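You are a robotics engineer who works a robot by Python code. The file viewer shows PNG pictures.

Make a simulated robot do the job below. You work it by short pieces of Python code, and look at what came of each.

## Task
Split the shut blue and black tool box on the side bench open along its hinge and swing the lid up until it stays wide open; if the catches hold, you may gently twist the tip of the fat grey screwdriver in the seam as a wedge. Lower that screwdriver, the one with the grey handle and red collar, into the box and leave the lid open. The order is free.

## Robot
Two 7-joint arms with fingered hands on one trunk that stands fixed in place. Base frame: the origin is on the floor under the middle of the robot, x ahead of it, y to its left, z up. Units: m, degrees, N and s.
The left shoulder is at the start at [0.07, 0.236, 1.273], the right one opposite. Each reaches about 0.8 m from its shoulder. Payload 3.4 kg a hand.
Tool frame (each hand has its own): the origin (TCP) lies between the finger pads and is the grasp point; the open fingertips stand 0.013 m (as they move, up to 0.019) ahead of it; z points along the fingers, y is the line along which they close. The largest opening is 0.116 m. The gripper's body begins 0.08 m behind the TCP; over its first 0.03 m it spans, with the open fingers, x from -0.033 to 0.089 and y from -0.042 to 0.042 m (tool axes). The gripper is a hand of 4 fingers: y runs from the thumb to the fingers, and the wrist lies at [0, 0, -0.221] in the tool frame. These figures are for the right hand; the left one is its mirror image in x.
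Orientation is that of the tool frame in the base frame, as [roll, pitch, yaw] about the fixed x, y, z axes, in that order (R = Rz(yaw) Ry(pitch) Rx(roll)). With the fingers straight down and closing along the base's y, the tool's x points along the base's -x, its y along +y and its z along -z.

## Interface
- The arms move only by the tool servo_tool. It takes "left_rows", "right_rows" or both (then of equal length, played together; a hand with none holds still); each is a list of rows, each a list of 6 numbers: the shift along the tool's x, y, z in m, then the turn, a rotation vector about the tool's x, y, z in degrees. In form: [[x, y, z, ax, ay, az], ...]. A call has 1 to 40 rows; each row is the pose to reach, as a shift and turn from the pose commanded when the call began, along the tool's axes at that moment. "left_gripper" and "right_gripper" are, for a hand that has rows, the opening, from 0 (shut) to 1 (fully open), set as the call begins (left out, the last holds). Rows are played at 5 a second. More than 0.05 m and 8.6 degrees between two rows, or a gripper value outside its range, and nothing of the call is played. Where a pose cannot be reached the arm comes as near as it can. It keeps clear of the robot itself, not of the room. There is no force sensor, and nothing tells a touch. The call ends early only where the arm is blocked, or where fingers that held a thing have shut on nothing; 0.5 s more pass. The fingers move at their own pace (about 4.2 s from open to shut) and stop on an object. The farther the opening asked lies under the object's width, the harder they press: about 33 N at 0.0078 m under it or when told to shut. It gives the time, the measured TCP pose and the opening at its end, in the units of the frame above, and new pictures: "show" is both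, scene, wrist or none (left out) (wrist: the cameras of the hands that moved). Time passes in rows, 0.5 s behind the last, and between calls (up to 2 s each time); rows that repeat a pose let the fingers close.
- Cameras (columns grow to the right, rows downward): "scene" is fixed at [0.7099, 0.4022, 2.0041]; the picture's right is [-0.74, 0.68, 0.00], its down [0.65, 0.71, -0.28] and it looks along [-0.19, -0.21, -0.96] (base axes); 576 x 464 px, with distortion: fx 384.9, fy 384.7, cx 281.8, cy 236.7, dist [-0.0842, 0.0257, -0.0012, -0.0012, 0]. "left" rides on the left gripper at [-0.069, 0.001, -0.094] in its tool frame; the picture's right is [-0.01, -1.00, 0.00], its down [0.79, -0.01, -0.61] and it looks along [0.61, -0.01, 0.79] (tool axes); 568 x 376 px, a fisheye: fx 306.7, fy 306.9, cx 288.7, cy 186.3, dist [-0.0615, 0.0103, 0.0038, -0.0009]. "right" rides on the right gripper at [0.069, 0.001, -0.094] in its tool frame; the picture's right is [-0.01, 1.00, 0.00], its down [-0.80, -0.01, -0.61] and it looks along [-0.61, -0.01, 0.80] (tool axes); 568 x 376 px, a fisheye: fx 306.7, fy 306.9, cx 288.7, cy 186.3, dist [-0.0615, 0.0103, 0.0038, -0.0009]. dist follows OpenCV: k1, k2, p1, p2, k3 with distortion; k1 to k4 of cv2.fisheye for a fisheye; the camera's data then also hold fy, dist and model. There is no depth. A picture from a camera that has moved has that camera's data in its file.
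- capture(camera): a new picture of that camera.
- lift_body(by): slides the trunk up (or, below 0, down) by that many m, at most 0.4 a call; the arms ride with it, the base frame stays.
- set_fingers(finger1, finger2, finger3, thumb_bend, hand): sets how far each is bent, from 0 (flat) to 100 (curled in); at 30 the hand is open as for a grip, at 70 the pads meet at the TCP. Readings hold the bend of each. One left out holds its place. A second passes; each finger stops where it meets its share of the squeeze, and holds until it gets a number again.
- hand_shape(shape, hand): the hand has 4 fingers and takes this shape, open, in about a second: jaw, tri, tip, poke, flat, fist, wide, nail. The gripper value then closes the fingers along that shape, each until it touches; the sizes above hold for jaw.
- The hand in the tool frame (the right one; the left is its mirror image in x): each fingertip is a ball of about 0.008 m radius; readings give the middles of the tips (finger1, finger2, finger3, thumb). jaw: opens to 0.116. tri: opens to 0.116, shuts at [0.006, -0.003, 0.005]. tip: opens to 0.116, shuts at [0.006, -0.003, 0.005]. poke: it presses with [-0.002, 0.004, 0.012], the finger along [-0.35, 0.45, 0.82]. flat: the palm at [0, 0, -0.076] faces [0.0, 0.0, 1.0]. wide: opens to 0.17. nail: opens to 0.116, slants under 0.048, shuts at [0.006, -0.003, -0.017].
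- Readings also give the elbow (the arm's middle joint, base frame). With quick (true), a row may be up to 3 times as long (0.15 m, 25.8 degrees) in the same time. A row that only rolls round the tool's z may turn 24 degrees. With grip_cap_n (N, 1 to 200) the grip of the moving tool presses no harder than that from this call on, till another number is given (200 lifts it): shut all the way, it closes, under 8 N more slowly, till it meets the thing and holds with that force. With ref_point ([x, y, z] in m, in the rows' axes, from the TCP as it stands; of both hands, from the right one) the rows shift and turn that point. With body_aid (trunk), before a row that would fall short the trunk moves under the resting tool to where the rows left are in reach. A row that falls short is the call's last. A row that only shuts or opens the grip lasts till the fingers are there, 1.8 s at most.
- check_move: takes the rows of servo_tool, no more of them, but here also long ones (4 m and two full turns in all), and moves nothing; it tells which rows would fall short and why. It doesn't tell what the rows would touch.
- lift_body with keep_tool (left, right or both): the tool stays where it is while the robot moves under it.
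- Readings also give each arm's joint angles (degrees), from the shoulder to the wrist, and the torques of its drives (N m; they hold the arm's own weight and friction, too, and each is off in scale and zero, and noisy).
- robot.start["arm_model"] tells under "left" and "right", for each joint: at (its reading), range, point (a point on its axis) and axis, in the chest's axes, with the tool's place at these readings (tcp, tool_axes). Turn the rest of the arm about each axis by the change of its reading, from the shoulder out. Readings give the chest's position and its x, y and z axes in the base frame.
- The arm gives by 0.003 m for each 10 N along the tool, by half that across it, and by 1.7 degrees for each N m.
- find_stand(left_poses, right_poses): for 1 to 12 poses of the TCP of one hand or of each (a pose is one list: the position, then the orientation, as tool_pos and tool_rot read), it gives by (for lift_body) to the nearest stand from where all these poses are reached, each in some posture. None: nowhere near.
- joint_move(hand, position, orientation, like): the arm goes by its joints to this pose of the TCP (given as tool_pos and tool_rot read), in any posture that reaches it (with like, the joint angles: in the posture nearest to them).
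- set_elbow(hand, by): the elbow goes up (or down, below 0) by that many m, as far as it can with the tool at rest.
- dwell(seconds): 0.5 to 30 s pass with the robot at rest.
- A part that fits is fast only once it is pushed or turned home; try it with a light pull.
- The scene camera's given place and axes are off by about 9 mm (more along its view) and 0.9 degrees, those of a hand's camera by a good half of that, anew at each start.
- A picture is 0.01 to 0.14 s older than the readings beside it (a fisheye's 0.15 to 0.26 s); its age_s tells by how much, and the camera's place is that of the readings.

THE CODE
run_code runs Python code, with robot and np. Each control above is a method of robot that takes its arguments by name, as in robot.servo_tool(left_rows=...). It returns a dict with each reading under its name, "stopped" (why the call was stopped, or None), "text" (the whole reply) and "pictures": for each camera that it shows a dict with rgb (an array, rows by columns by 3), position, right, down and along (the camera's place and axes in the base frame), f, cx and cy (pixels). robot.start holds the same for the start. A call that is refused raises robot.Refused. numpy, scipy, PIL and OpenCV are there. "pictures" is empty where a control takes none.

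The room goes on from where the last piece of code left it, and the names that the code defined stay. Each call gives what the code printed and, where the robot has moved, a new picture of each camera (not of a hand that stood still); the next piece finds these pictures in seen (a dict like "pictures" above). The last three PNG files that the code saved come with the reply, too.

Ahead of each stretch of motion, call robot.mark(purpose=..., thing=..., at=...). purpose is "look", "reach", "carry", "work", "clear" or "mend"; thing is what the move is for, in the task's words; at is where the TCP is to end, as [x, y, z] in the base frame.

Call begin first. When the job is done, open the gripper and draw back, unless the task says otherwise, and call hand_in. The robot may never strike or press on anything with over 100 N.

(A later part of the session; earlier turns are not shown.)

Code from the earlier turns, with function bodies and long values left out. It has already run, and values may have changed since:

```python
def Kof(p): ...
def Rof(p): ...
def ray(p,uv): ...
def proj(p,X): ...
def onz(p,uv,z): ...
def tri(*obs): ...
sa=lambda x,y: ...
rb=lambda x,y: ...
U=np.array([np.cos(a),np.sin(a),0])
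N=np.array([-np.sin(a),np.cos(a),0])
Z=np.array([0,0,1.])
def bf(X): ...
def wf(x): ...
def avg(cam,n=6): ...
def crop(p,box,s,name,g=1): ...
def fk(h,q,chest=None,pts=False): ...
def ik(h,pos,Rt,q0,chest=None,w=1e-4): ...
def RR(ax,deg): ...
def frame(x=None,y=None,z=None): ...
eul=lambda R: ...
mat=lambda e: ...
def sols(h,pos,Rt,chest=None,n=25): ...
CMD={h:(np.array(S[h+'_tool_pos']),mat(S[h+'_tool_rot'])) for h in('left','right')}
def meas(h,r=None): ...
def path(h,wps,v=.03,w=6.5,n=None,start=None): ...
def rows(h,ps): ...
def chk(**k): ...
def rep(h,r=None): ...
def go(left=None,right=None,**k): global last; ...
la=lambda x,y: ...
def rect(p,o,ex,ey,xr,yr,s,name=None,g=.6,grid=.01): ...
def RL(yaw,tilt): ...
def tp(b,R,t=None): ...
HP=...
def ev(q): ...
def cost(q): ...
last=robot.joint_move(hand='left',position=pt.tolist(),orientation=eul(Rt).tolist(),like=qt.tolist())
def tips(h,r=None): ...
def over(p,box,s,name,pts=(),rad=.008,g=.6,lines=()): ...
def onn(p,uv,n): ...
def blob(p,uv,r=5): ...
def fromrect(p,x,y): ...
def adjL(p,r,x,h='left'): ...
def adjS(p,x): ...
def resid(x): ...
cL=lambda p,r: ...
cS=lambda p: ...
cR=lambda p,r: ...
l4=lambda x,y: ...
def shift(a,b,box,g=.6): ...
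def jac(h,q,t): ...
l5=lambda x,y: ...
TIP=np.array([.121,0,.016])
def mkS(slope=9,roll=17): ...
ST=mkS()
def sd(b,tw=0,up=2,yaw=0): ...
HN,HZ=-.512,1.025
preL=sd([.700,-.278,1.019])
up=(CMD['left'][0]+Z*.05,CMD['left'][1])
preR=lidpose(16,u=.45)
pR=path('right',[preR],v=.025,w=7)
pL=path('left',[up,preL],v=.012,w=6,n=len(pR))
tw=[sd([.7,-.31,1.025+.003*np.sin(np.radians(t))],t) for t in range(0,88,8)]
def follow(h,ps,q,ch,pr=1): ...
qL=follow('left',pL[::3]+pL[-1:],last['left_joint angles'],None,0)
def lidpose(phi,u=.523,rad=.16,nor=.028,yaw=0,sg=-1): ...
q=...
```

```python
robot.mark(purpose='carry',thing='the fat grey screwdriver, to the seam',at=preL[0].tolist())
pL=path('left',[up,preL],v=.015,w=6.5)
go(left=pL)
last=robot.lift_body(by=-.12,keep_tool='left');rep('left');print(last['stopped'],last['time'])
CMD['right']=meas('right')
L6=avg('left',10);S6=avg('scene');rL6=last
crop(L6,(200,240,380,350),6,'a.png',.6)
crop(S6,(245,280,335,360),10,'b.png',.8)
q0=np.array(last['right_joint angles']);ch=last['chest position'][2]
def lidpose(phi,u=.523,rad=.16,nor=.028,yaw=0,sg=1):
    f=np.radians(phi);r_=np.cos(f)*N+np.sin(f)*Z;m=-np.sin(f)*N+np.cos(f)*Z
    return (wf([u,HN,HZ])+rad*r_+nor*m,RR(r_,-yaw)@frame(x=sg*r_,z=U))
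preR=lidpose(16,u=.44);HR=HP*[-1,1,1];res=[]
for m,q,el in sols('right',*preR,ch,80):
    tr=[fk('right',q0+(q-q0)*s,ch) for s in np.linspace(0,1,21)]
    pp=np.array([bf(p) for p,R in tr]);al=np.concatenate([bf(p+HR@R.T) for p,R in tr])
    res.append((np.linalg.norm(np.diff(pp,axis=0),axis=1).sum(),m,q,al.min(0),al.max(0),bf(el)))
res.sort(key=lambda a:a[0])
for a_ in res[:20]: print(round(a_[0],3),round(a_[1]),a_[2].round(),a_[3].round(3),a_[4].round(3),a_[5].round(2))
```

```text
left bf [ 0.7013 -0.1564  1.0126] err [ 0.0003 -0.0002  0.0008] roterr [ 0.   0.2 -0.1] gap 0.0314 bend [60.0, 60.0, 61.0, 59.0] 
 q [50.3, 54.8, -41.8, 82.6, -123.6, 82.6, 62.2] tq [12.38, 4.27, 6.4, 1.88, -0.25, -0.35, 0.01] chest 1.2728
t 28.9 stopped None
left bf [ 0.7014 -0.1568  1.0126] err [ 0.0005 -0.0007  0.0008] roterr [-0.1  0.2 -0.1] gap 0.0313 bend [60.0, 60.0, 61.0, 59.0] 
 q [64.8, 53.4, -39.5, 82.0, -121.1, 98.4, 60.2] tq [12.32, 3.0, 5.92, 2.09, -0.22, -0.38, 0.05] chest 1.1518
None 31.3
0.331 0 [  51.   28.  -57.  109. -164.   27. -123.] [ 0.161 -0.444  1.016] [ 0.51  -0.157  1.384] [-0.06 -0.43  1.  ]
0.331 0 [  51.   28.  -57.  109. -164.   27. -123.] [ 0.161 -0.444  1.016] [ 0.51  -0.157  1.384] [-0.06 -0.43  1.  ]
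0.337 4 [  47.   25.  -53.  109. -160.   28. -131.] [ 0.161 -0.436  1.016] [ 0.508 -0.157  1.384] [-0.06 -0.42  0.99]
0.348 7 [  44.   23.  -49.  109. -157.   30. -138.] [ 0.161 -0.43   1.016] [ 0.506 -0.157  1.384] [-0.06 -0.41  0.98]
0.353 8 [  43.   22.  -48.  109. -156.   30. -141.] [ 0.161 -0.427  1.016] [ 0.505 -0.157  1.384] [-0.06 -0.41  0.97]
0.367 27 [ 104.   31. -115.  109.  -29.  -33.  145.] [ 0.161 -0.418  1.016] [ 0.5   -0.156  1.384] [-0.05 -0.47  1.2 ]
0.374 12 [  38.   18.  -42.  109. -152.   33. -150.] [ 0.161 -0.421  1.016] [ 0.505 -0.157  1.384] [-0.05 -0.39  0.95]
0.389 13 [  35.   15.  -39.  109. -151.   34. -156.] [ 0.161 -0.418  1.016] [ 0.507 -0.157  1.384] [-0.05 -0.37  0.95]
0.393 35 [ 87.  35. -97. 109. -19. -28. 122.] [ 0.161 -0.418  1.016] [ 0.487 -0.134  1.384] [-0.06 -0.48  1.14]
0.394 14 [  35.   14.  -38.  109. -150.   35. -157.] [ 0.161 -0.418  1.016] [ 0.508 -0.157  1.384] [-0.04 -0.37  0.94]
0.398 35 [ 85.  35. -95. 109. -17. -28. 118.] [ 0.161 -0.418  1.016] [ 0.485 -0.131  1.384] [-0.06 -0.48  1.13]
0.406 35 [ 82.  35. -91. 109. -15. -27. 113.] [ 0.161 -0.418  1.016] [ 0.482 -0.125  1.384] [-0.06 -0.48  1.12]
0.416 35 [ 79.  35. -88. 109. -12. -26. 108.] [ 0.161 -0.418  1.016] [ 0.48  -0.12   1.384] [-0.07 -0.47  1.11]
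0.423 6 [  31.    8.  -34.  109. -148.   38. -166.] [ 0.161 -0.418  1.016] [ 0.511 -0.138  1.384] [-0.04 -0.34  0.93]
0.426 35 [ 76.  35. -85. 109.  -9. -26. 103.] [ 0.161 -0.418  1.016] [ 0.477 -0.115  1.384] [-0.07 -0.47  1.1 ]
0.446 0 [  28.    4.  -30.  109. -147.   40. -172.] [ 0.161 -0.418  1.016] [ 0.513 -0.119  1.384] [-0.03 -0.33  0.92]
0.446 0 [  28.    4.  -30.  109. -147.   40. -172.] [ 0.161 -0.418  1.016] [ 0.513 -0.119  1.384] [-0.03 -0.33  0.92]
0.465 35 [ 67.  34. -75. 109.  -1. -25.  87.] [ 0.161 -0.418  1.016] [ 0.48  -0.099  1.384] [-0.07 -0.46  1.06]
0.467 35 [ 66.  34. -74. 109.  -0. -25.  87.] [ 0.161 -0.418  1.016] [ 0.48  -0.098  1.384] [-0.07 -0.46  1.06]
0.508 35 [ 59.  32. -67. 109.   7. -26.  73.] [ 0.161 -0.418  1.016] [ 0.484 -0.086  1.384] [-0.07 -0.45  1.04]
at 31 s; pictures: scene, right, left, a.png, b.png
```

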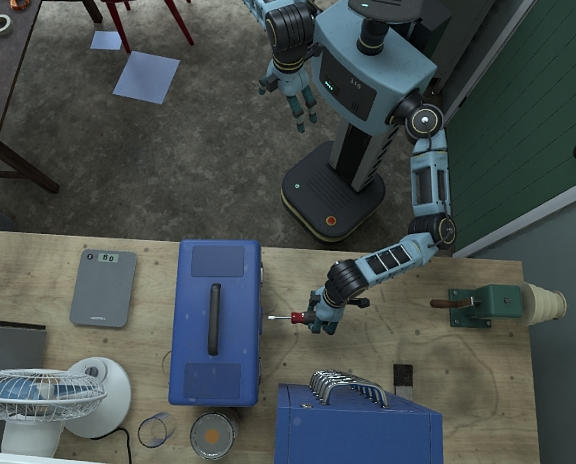

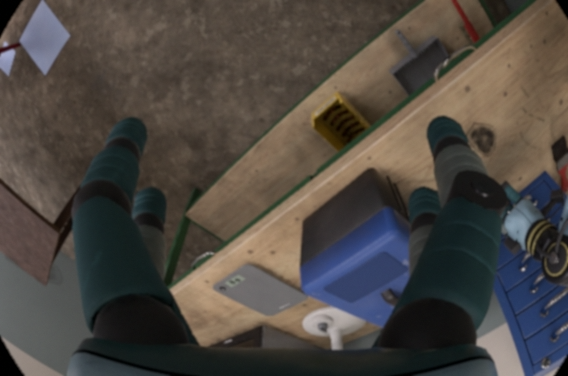

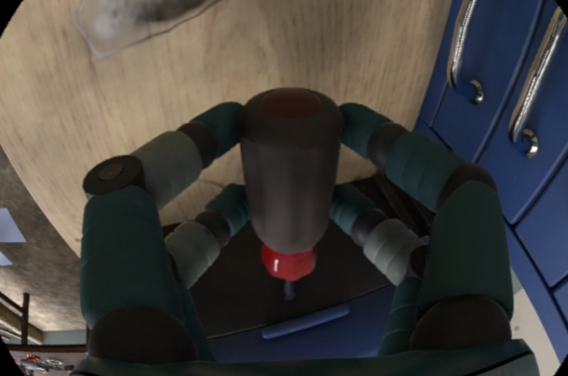

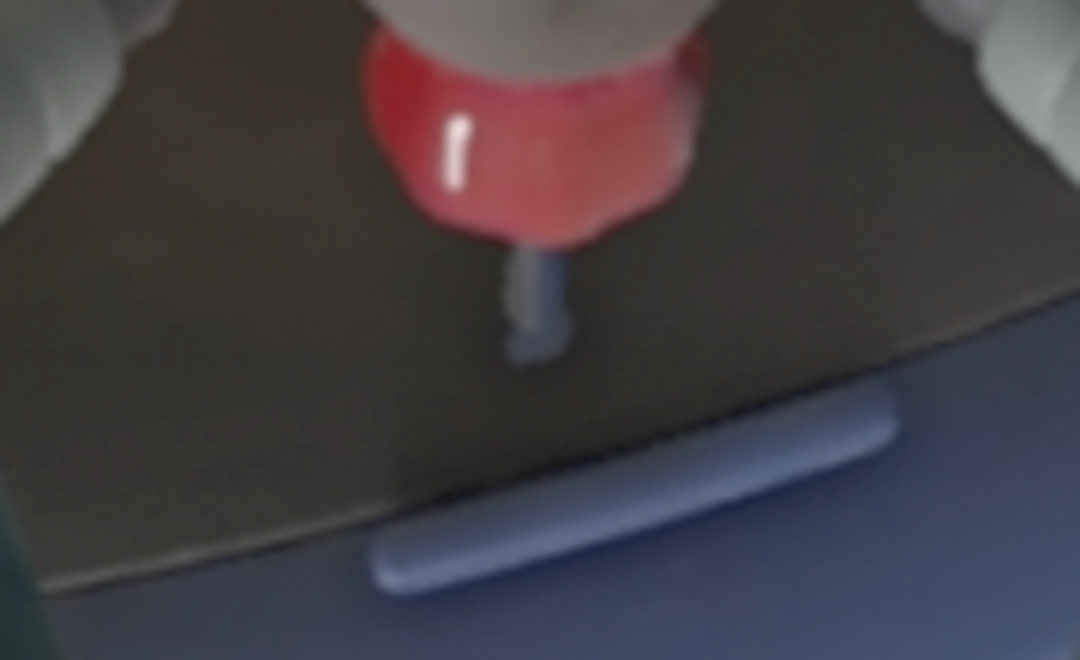

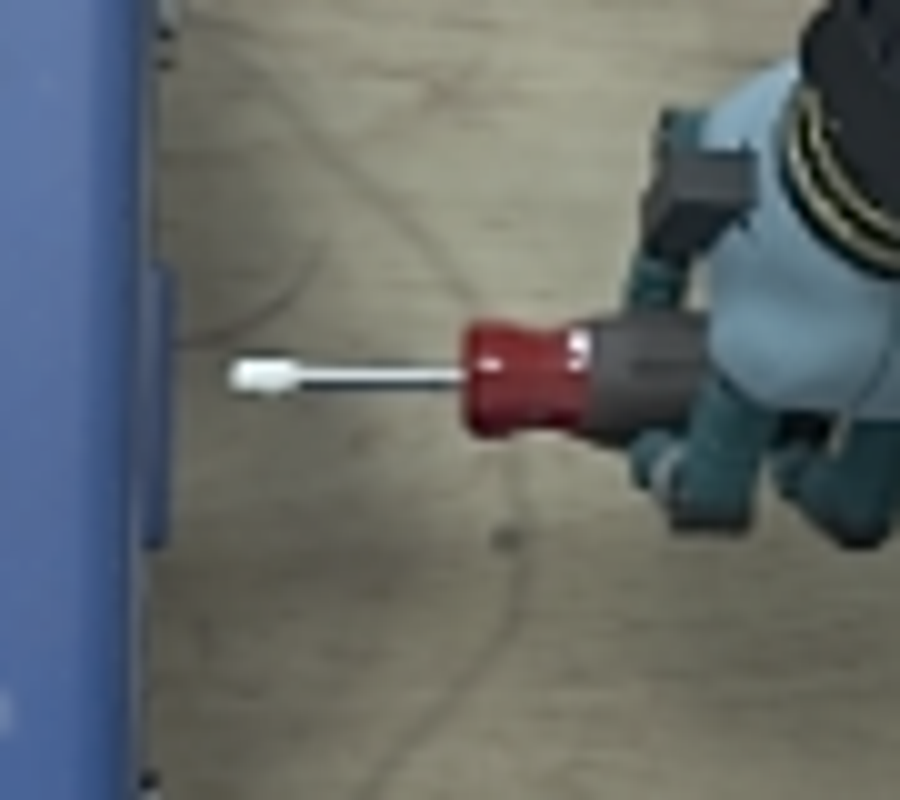

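```python
C6=cL(L6,rL6);l6=lambda x,y:(200+x/6-.5,240+y/6-.5);s6=lambda x,y:(245+x/10-.5,280+y/10-.5)
p,R=meas('left',rL6)
X,e=tri((cS(S6),s6(232,376)),(C6,l6(537,362)));print('tip',bf(X),e,R.T@(X-p))
for nm,a_,z in(('wall',(143,376),1.026),('lip',(172,376),1.028),('lipA',(165,262),1.028),('lipB',(160,549),1.028),('collar',(463,378),1.02),('wall near',(152,100),1.026),('wall far',(136,720),1.026)):print(nm,bf(onz(cS(S6),s6(*a_),z)))
nw=bf(onz(cS(S6),s6(143,376),1.026))[1]
for v in range(311,331):print(v,L6['rgb'][v,291:294].mean(0).round(),onn(C6,(292,v),nw)[[0,2]],onn(C6,(292,v),nw+.0075)[2].round(4))
print(onn(C6,l6(250,545),nw),onn(C6,l6(980,330),nw))
robot.mark(purpose='reach',thing='the lid of the tool box',at=preR[0].tolist())
last=robot.joint_move(hand='right',position=preR[0].tolist(),orientation=eul(preR[1]).tolist(),like=[76,35,-85,109,-9,-26,103])
CMD['right']=preR;rep('right');rep('left');print(last['stopped'])
R7=avg('right');r7=last;L7=avg('left')
crop(R7,(100,0,480,376),2.8,'a.png',.7)
```

```text
tip [ 0.6995 -0.2837  1.017 ] [0.0012, 0.0012] [0.1254 0.0017 0.0196]
wall [ 0.702  -0.3054  1.026 ]
lip [ 0.702  -0.2981  1.028 ]
lipA [ 0.6737 -0.301   1.028 ]
lipB [ 0.7443 -0.2993  1.028 ]
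collar [ 0.6999 -0.2253  1.02  ]
wall near [ 0.6326 -0.306   1.026 ]
wall far [ 0.7855 -0.3037  1.026 ]
311 [14. 13. 12.] [0.7003 1.0198] 1.0221
312 [13. 12. 11.] [0.7    1.0207] 1.0229
313 [12. 12. 10.] [0.6998 1.0215] 1.0237
314 [11. 11. 10.] [0.6995 1.0223] 1.0245
315 [11. 10.  9.] [0.6993 1.0231] 1.0253
316 [9. 8. 8.] [0.699 1.024] 1.026
317 [6. 5. 7.] [0.6988 1.0248] 1.0268
318 [ 6.  7. 10.] [0.6985 1.0256] 1.0276
319 [13. 14. 19.] [0.6983 1.0264] 1.0284
320 [20. 22. 30.] [0.698  1.0272] 1.0292
321 [23. 26. 36.] [0.6977 1.0281] 1.03
322 [24. 28. 40.] [0.6975 1.0289] 1.0308
323 [25. 30. 45.] [0.6972 1.0297] 1.0316
324 [27. 33. 49.] [0.697  1.0305] 1.0324
325 [29. 35. 54.] [0.6968 1.0313] 1.0332
326 [31. 39. 60.] [0.6965 1.0321] 1.034
327 [36. 45. 68.] [0.6963 1.0329] 1.0347
328 [42. 52. 79.] [0.696  1.0338] 1.0355
329 [47. 59. 88.] [0.6958 1.0346] 1.0363
330 [50. 61. 91.] [0.6955 1.0354] 1.0371
[ 0.6575 -0.3054  1.0255] [ 0.76   -0.3054  1.0248]
right bf [ 0.4413 -0.3673  1.0943] err [ 0.0013 -0.0014 -0.0017] roterr [-0.2  0.1  0.1] gap 0.1159 bend [30.0, 30.0, 30.0, 30.0] 
 q [80.3, 35.6, -89.5, 109.7, -13.8, -26.8, 110.9] tq [12.56, -0.01, 6.77, 0.9, -0.26, 0.09, -0.05] chest 1.153
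left bf [ 0.7013 -0.1562  1.0124] err [ 0.0004 -0.      0.0006] roterr [ 0.   0.2 -0.1] gap 0.0313 bend [60.0, 60.0, 61.0, 59.0] 
 q [64.8, 53.7, -39.7, 82.2, -120.8, 98.2, 60.3] tq [12.56, 2.91, 6.12, 1.78, -0.18, -0.33, 0.02] chest 1.153
None
at 34 s; pictures: scene, right, a.png
```

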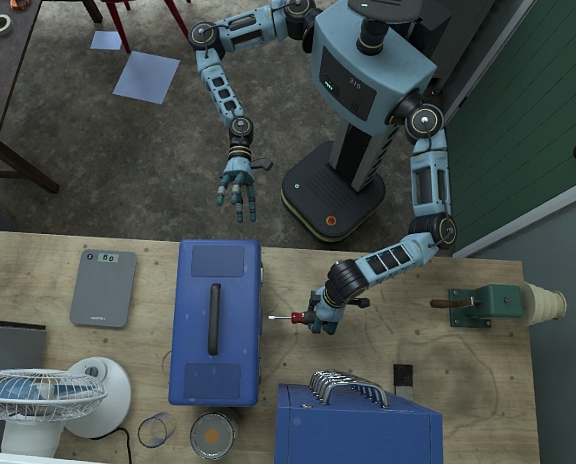

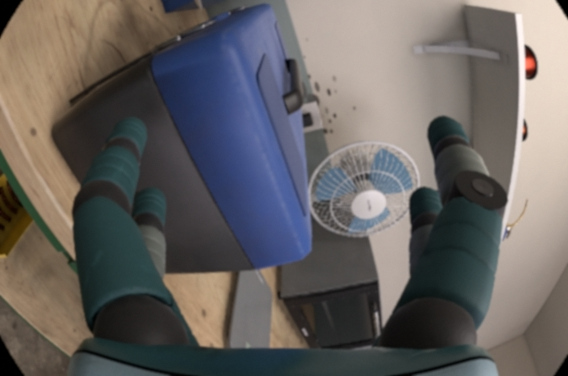

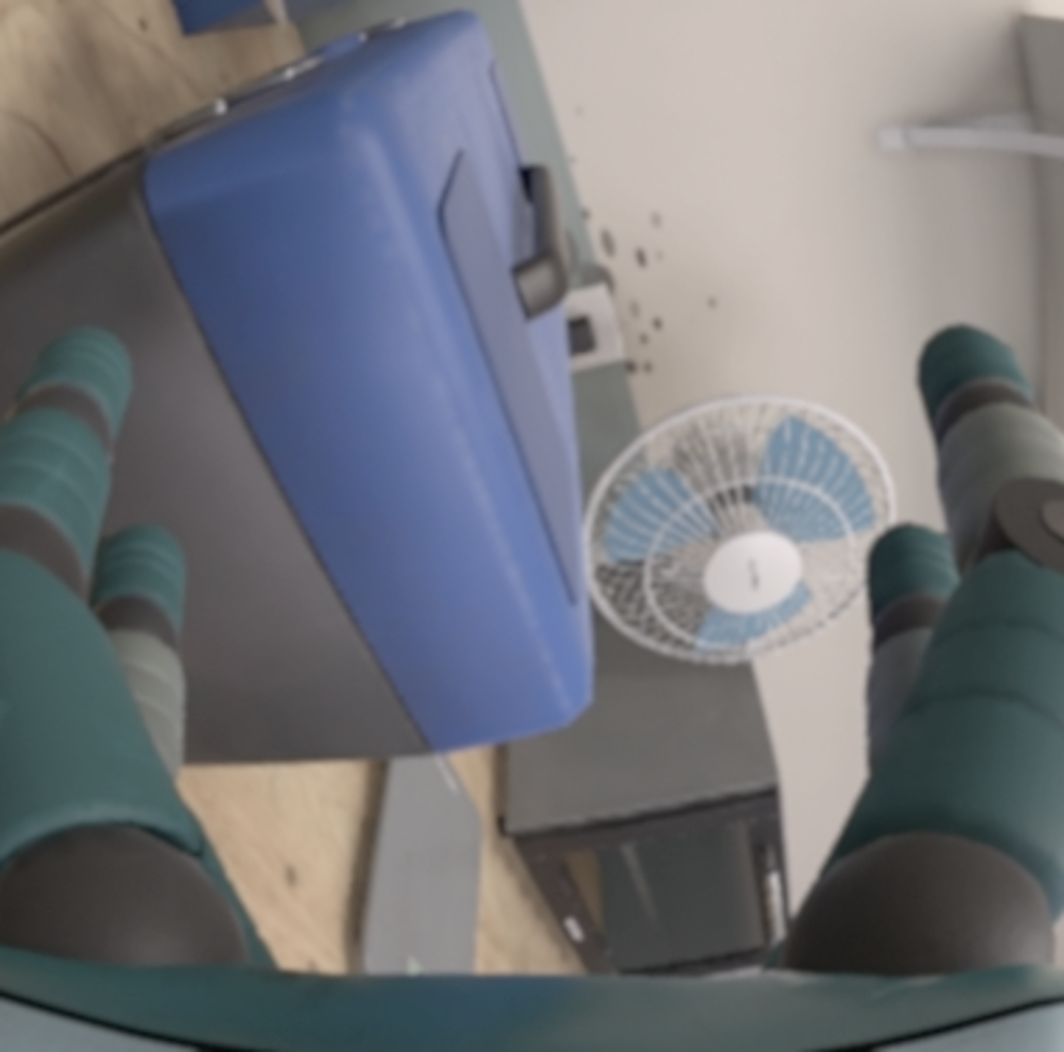

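```python
p,R=CMD['left'];TIP=R.T@(X-p);print(TIP)
w1=sd([.702,-.300,1.0225]);w2=sd([.702,-.3035,1.025])
robot.mark(purpose='work',thing='the screwdriver tip, into the seam',at=w2[0].tolist())
go(left=path('left',[w1,w2],v=.004))
L8=avg('left',10);S8=avg('scene');r8=last
crop(L8,(250,270,330,325),12,'a.png',.55)
crop(S8,(245,280,335,360),10,'b.png',.8)
print(shift(S6,S8,(205,278,228,360)),shift(L6,L8,(262,245,318,282)))
```

```text
[0.1262 0.0011 0.0188]
left bf [ 0.7028 -0.1761  1.0197] err [-0.0006 -0.0001 -0.0001] roterr [-0.1  0.2 -0.1] gap 0.0314 bend [60.0, 60.0, 61.0, 59.0] 
 q [68.5, 49.5, -41.3, 77.6, -122.8, 99.0, 59.7] tq [13.72, 2.07, 5.74, 1.88, -0.23, -0.3, 0.0] chest 1.153
t 36.0 stopped None
[-0.01  0.  ] [0.3  0.12]
at 36 s; pictures: scene, left, a.png, b.png
```

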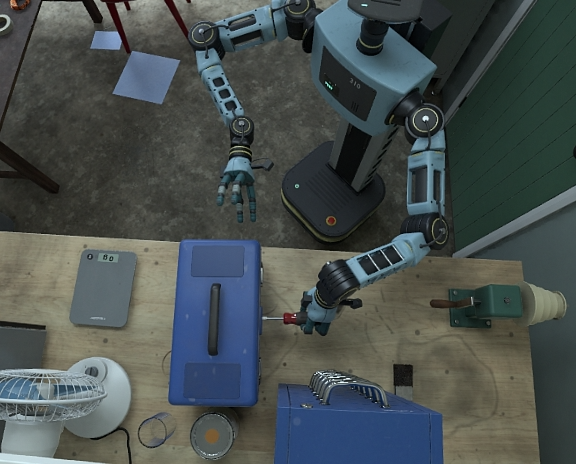

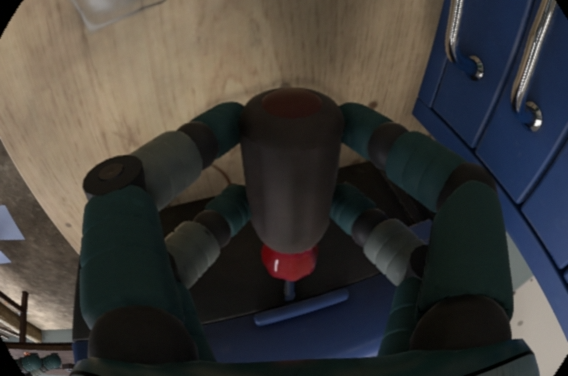

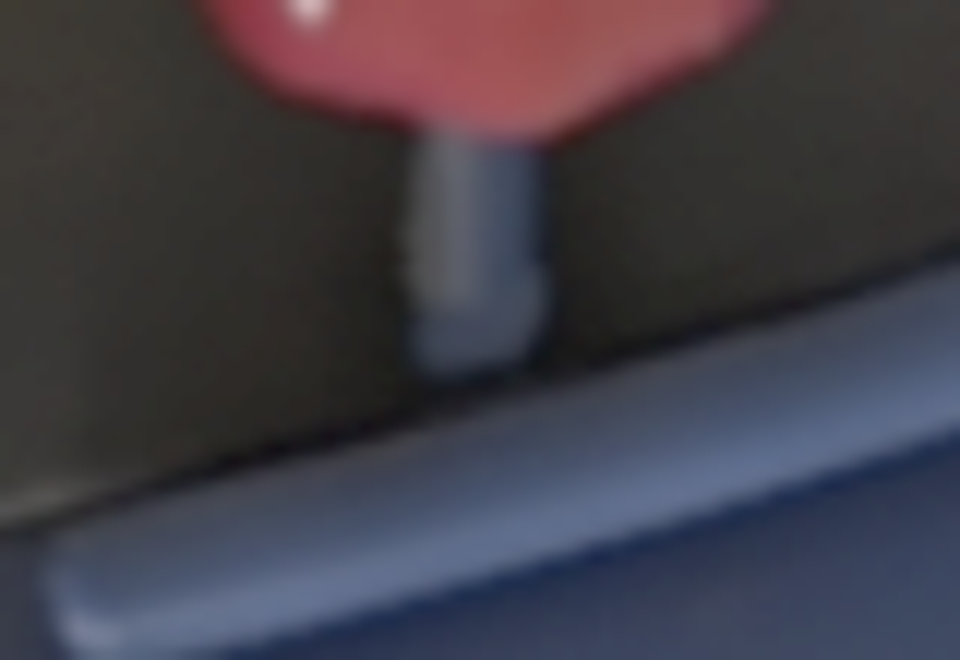

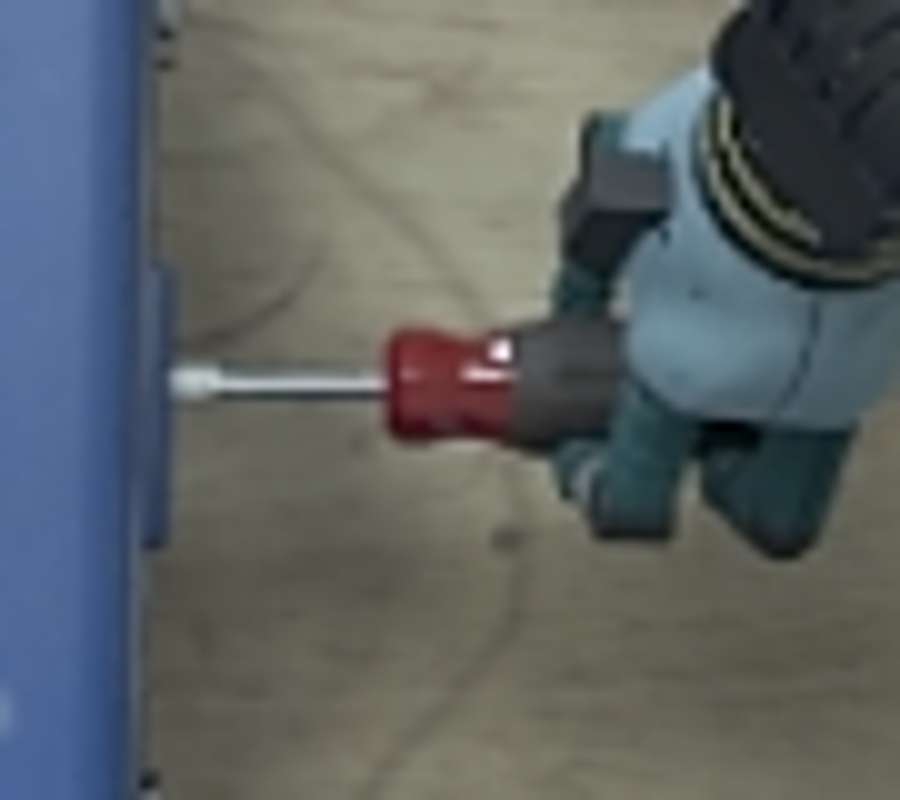

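```python
w2=sd([.702,-.3045,1.0278])
go(left=path('left',[w2],v=.003))
L9=avg('left',10);S9=avg('scene');r9=last
crop(L9,(250,270,330,325),12,'a.png',.55)
print(shift(S6,S9,(205,278,228,360)),shift(L6,L9,(262,245,318,282)),shift(L8,L9,(325,282,358,308)))
for v in range(294,310):print(v,L8['rgb'][v,[279,289,299]].ravel(),L9['rgb'][v,[279,289,299]].ravel())
```

```text
left bf [ 0.7041 -0.177   1.022 ] err [ 0.0007 -0.     -0.0006] roterr [ 0.1  0.2 -0.1] gap 0.0314 bend [60.0, 60.0, 61.0, 59.0] 
 q [69.0, 49.2, -41.5, 77.1, -123.0, 99.3, 59.4] tq [14.26, 1.95, 5.93, 2.3, -0.19, -0.37, 0.09] chest 1.153
t 37.0 stopped None
[-0.01 -0.  ] [ 0.19 -0.41] [-1.75 -3.29]
294 [ 8  7  6 32 36 47  7  6  6] [ 8  7  6 28 32 45  4  4  4]
295 [ 7  7  6 28 32 44  6  6  5] [ 8  7  6 23 28 40  3  3  4]
296 [ 8  7  6 24 28 40  6  5  5] [ 8  7  6 21 25 37  5  5  7]
297 [ 8  7  6 22 26 39  6  6  5] [ 7  6  6 20 24 35 13 13 18]
298 [ 8  7  6 21 26 37  5  5  5] [ 7  6  5 20 22 33 21 22 29]
299 [ 8  7  6 20 23 33  4  4  4] [ 7  6  6 18 20 28 20 23 32]
300 [ 7  7  6 11 13 20  4  4  6] [ 6  6  5 15 16 23 20 23 34]
301 [ 7  6  6  3  5  8 11 12 16] [ 5  5  6 17 19 26 21 26 39]
302 [ 7  6  6  4  4  6 18 20 26] [ 6  7 10 19 22 32 23 29 44]
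303 [ 7  6  6  7  7 10 21 24 32] [14 15 21 19 23 36 25 32 50]
304 [ 6  5  5 12 12 17 21 24 35] [21 22 30 21 27 41 27 36 56]
305 [ 4  4  5 20 21 28 22 26 39] [21 23 33 23 30 47 31 41 64]
306 [ 4  4  6 20 22 33 23 29 44] [21 25 36 24 32 51 36 47 73]
307 [14 14 17 20 23 36 26 32 49] [21 26 40 27 36 58 42 53 83]
308 [20 21 26 22 26 41 28 35 55] [23 29 46 32 42 67 44 56 88]
309 [20 22 31 23 29 45 32 40 64] [25 32 51 38 50 77 46 58 90]
at 37 s; pictures: scene, a.png
```

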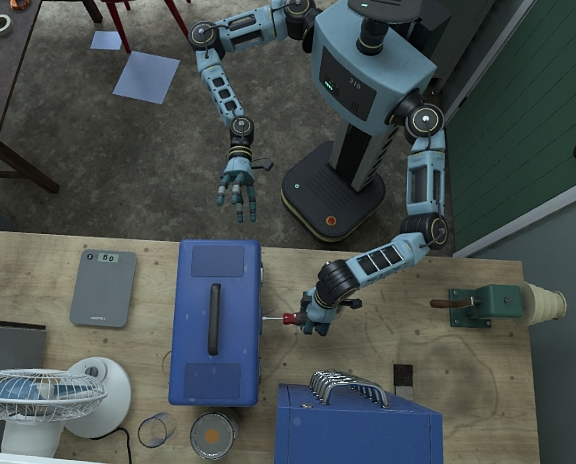

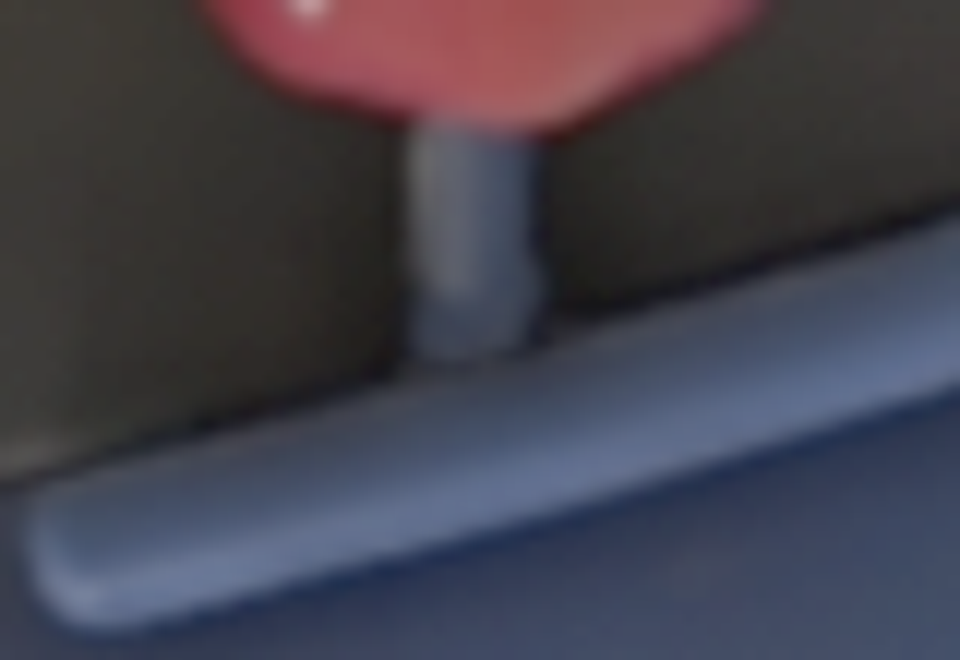

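```python
w2=sd([.702,-.310,1.0280])
go(left=path('left',[w2],v=.002))
L10=avg('left',10);S10=avg('scene');R10=avg('right');r10=last
crop(L10,(220,260,370,340),7,'a.png',.55)
print(shift(S6,S10,(205,278,228,360)),shift(L6,L10,(262,245,318,282)),shift(L9,L10,(325,280,358,306)))
print('base',shift(R7,R10,(45,95,90,150)),'lid',shift(R7,R10,(245,45,305,115)))
crop(S10,(245,280,335,360),10,'b.png',.8)
```

```text
left bf [ 0.7031 -0.1817  1.021 ] err [-0.0004  0.0008 -0.0018] roterr [ 0.2  0.3 -0.1] gap 0.0314 bend [60.0, 60.0, 61.0, 59.0] 
 q [69.7, 48.1, -41.9, 76.0, -123.5, 99.5, 59.5] tq [14.55, 0.25, 6.09, 2.83, 0.27, -1.21, 0.06] chest 1.1531
t 38.3 stopped None
[-1.23  0.04] [ 0.36 -0.64] [ 0.39 -0.92]
base [0.9  0.53] lid [ 0.8  -0.24]
at 38 s; pictures: scene, left, a.png, b.png
```

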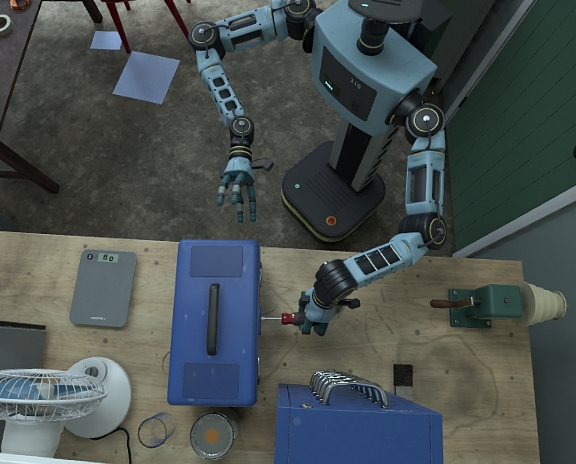

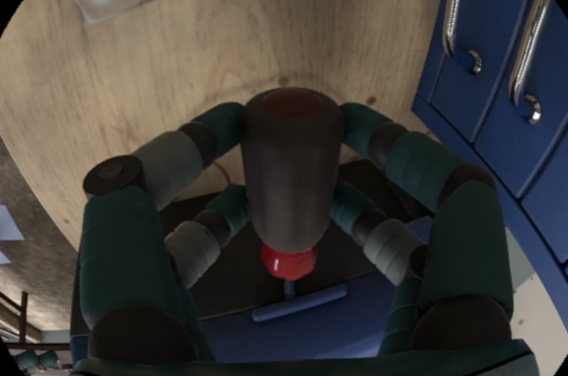

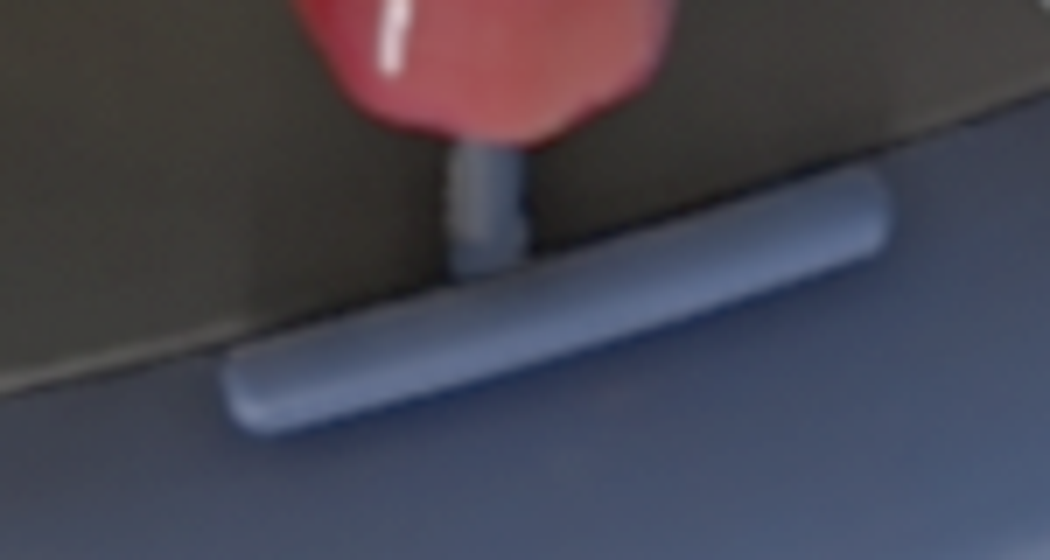

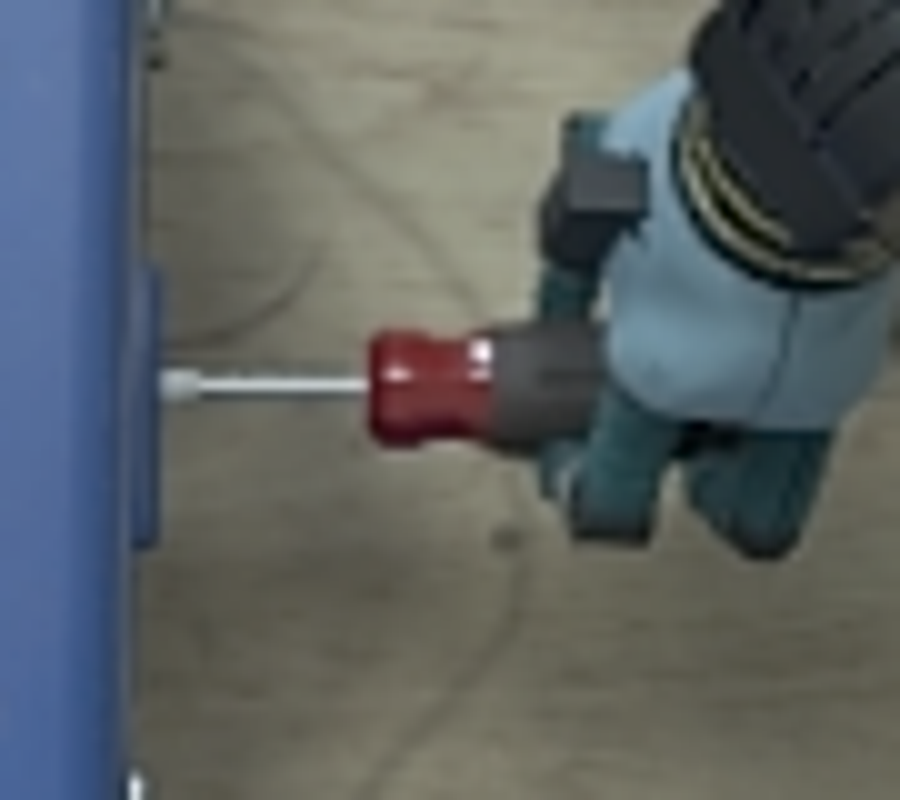

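```python
def force(r,r0,t=None,h='left'):
    J=jac(h,r[h+'_joint angles'],TIP if t is None else t);d=np.array(r[h+'_joint torques'])-r0[h+'_joint torques'];w=1/np.array([.6,.6,.3,.3,.08,.08,.05])
    return bf(np.linalg.lstsq(J*w[:,None],d*w,rcond=None)[0])
print(force(r9,r8),force(r10,r8))
w1=sd([.702,-.308,1.0282]);w2=sd([.702,-.308,1.0315])
go(left=path('left',[w1,w2],v=.002))
L11=avg('left',10);S11=avg('scene');R11=avg('right');r11=last
crop(L11,(220,260,370,340),7,'a.png',.55)
print(force(r11,r8),shift(S6,S11,(205,278,228,360)),shift(L6,L11,(262,245,318,282)),shift(L9,L11,(325,280,358,306)))
print('base',shift(R7,R11,(45,95,90,150)),'lid',shift(R7,R11,(245,45,305,115)))
crop(R11,(100,0,260,130),6,'b.png',.7)
```

```text
[0.0138 0.0039 0.6754] [ 0.0417 -4.2971  0.783 ]
left bf [ 0.7034 -0.181   1.0239] err [ 0.     -0.0006 -0.0024] roterr [ 0.5  0.2 -0.1] gap 0.0313 bend [60.0, 60.0, 61.0, 59.0] 
 q [70.1, 48.2, -42.0, 76.1, -123.5, 99.9, 59.4] tq [15.4, 1.75, 6.38, 2.36, -0.24, -0.73, 0.07] chest 1.1522
t 39.5 stopped None
[ 0.1979 -0.5038  1.8225] [-1.44  0.04] [ 0.26 -1.73] [ 0.13 -2.72]
base [1.73 1.35] lid [1.35 0.36]
at 40 s; pictures: scene, a.png, b.png
```

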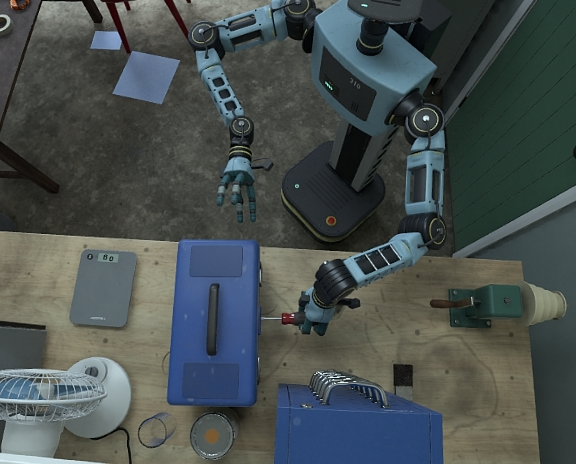

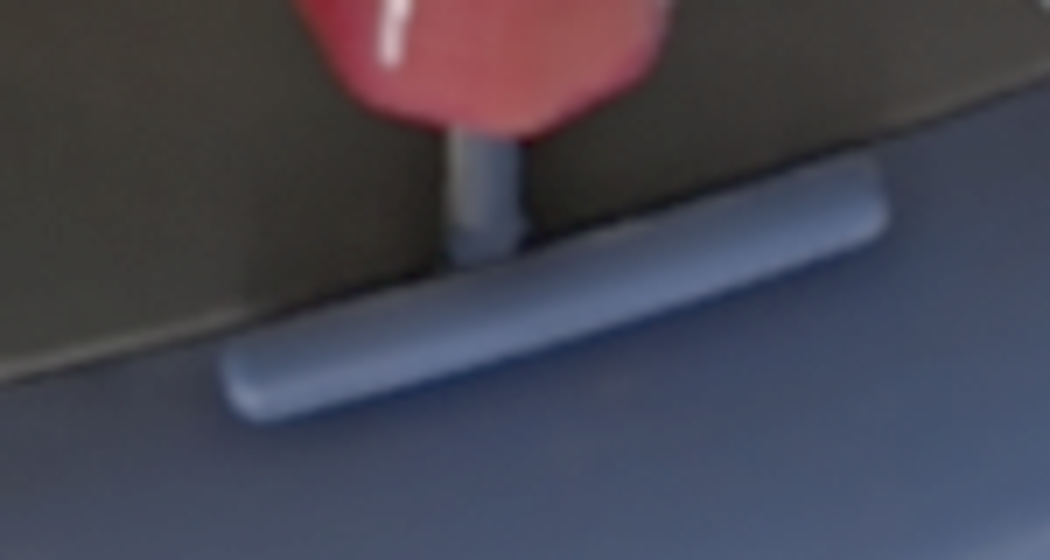

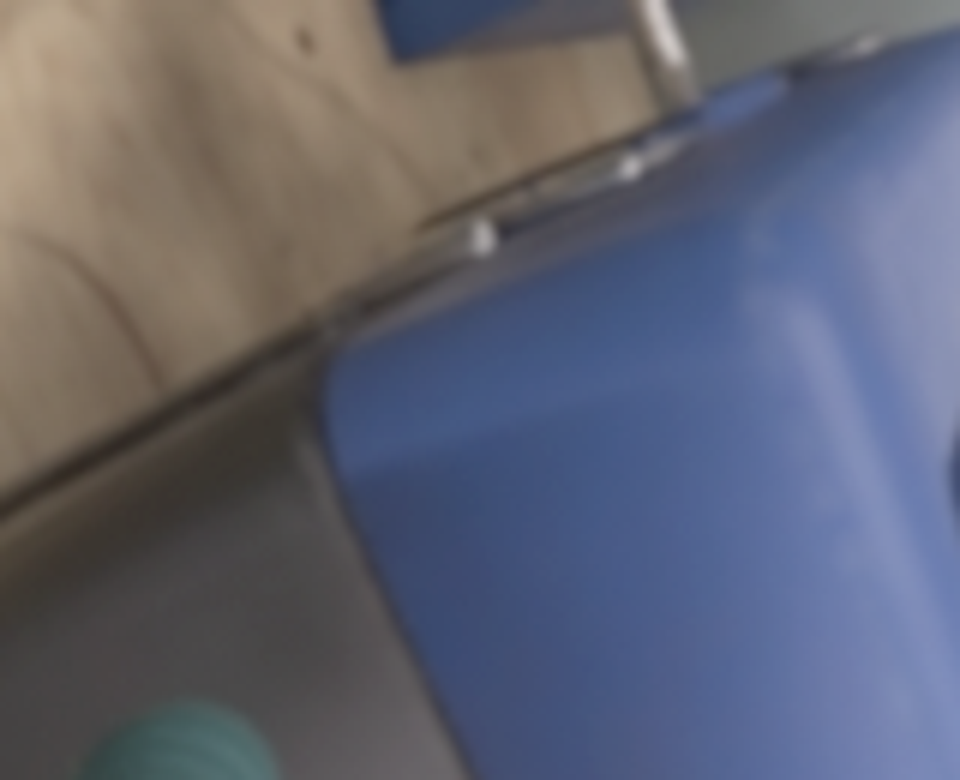

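```python
def look(prev=None):
    global Ln,Sn,Rn
    Ln=avg('left',8);Sn=avg('scene');Rn=avg('right')
    crop(Ln,(220,250,370,340),7,'a.png',.55);crop(Rn,(30,0,330,280),3.2,'b.png',.7)
    print('F',force(last,r8))
    for nm,a_,b,bx in(('handle',S6,Sn,(205,278,228,360)),('in grip',L6,Ln,(262,245,318,282)),('base',R7,Rn,(45,95,90,150)),('fan',R7,Rn,(325,150,400,230))):
        try: print(nm,shift(a_,b,bx))
        except Exception as e: print(nm,'-')
w2=sd([.702,-.308,1.0355])
go(left=path('left',[w2],v=.002));look()
```

```text
left bf [ 0.7039 -0.1809  1.0279] err [ 0.0005 -0.0004 -0.0024] roterr [ 0.7  0.2 -0.1] gap 0.0313 bend [61.0, 60.0, 61.0, 59.0] 
 q [70.7, 48.0, -42.1, 75.8, -123.5, 100.5, 59.2] tq [15.82, 2.99, 7.25, 2.52, -0.17, -0.7, 0.15] chest 1.1522
t 40.7 stopped None
F [-0.3006  1.165   3.7775]
handle [-1.6 -0. ]
in grip [-0.08 -3.11]
base [1.66 1.27]
fan [ 0.04 -2.32]
at 41 s; pictures: scene, left, a.png, b.png
```

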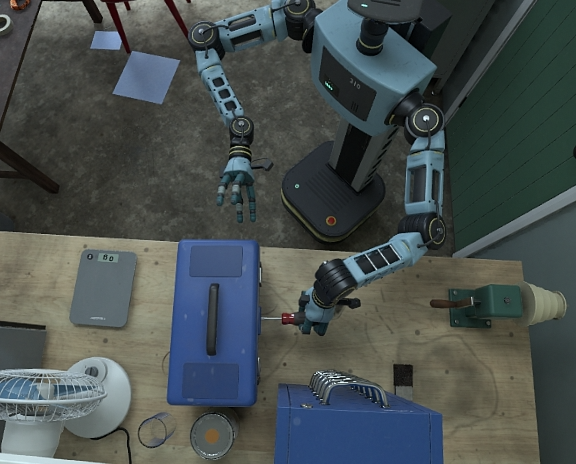

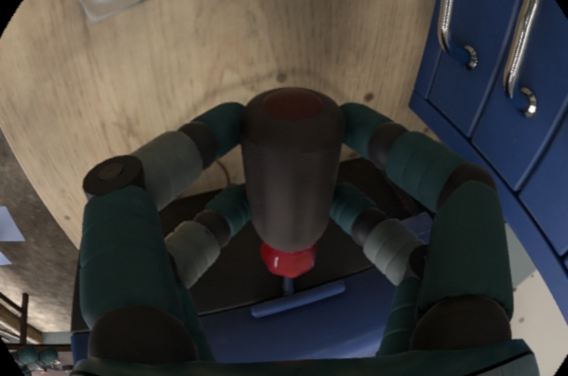

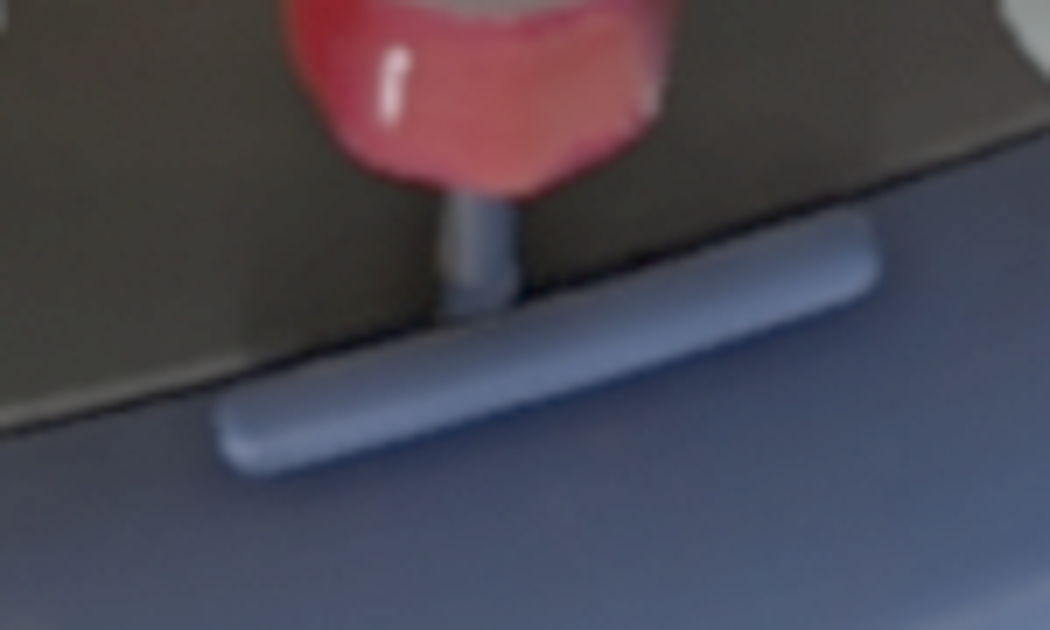

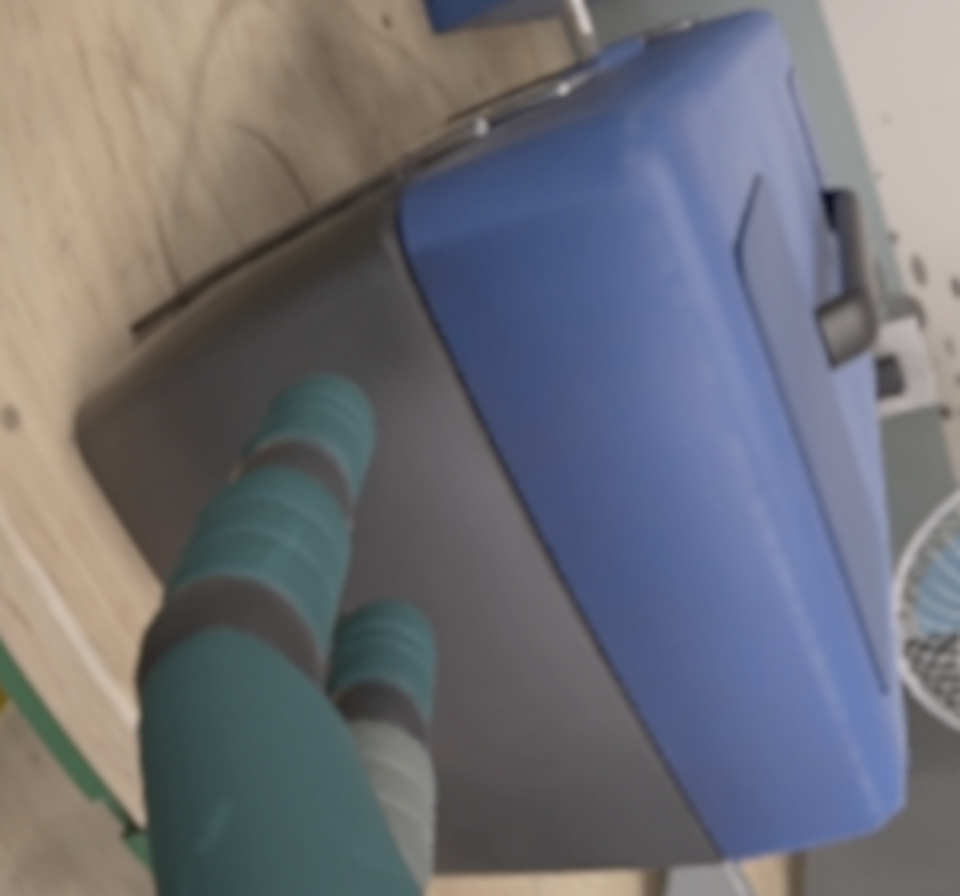

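```python
w1=sd([.702,-.3085,1.0385]);w2=sd([.702,-.316,1.039])
go(left=path('left',[w1,w2],v=.002));look()
crop(Sn,(245,280,335,360),10,'c.png',.8)
```

```text
left bf [ 0.704  -0.1876  1.033 ] err [ 0.0005  0.0008 -0.0008] roterr [0.7 0.2 0. ] gap 0.0313 bend [61.0, 61.0, 60.0, 59.0] 
 q [72.2, 46.3, -42.7, 73.9, -124.2, 100.8, 59.1] tq [16.39, 0.39, 7.05, 3.04, 0.23, -1.51, 0.1] chest 1.1522
t 42.7 stopped None
F [-0.1008 -3.5449  3.2596]
handle [-4.88 -0.08]
in grip [ 0.56 -3.42]
base [4.8  6.59]
fan [-0.03 -2.24]
at 43 s; pictures: scene, left, a.png, b.png, c.png
```

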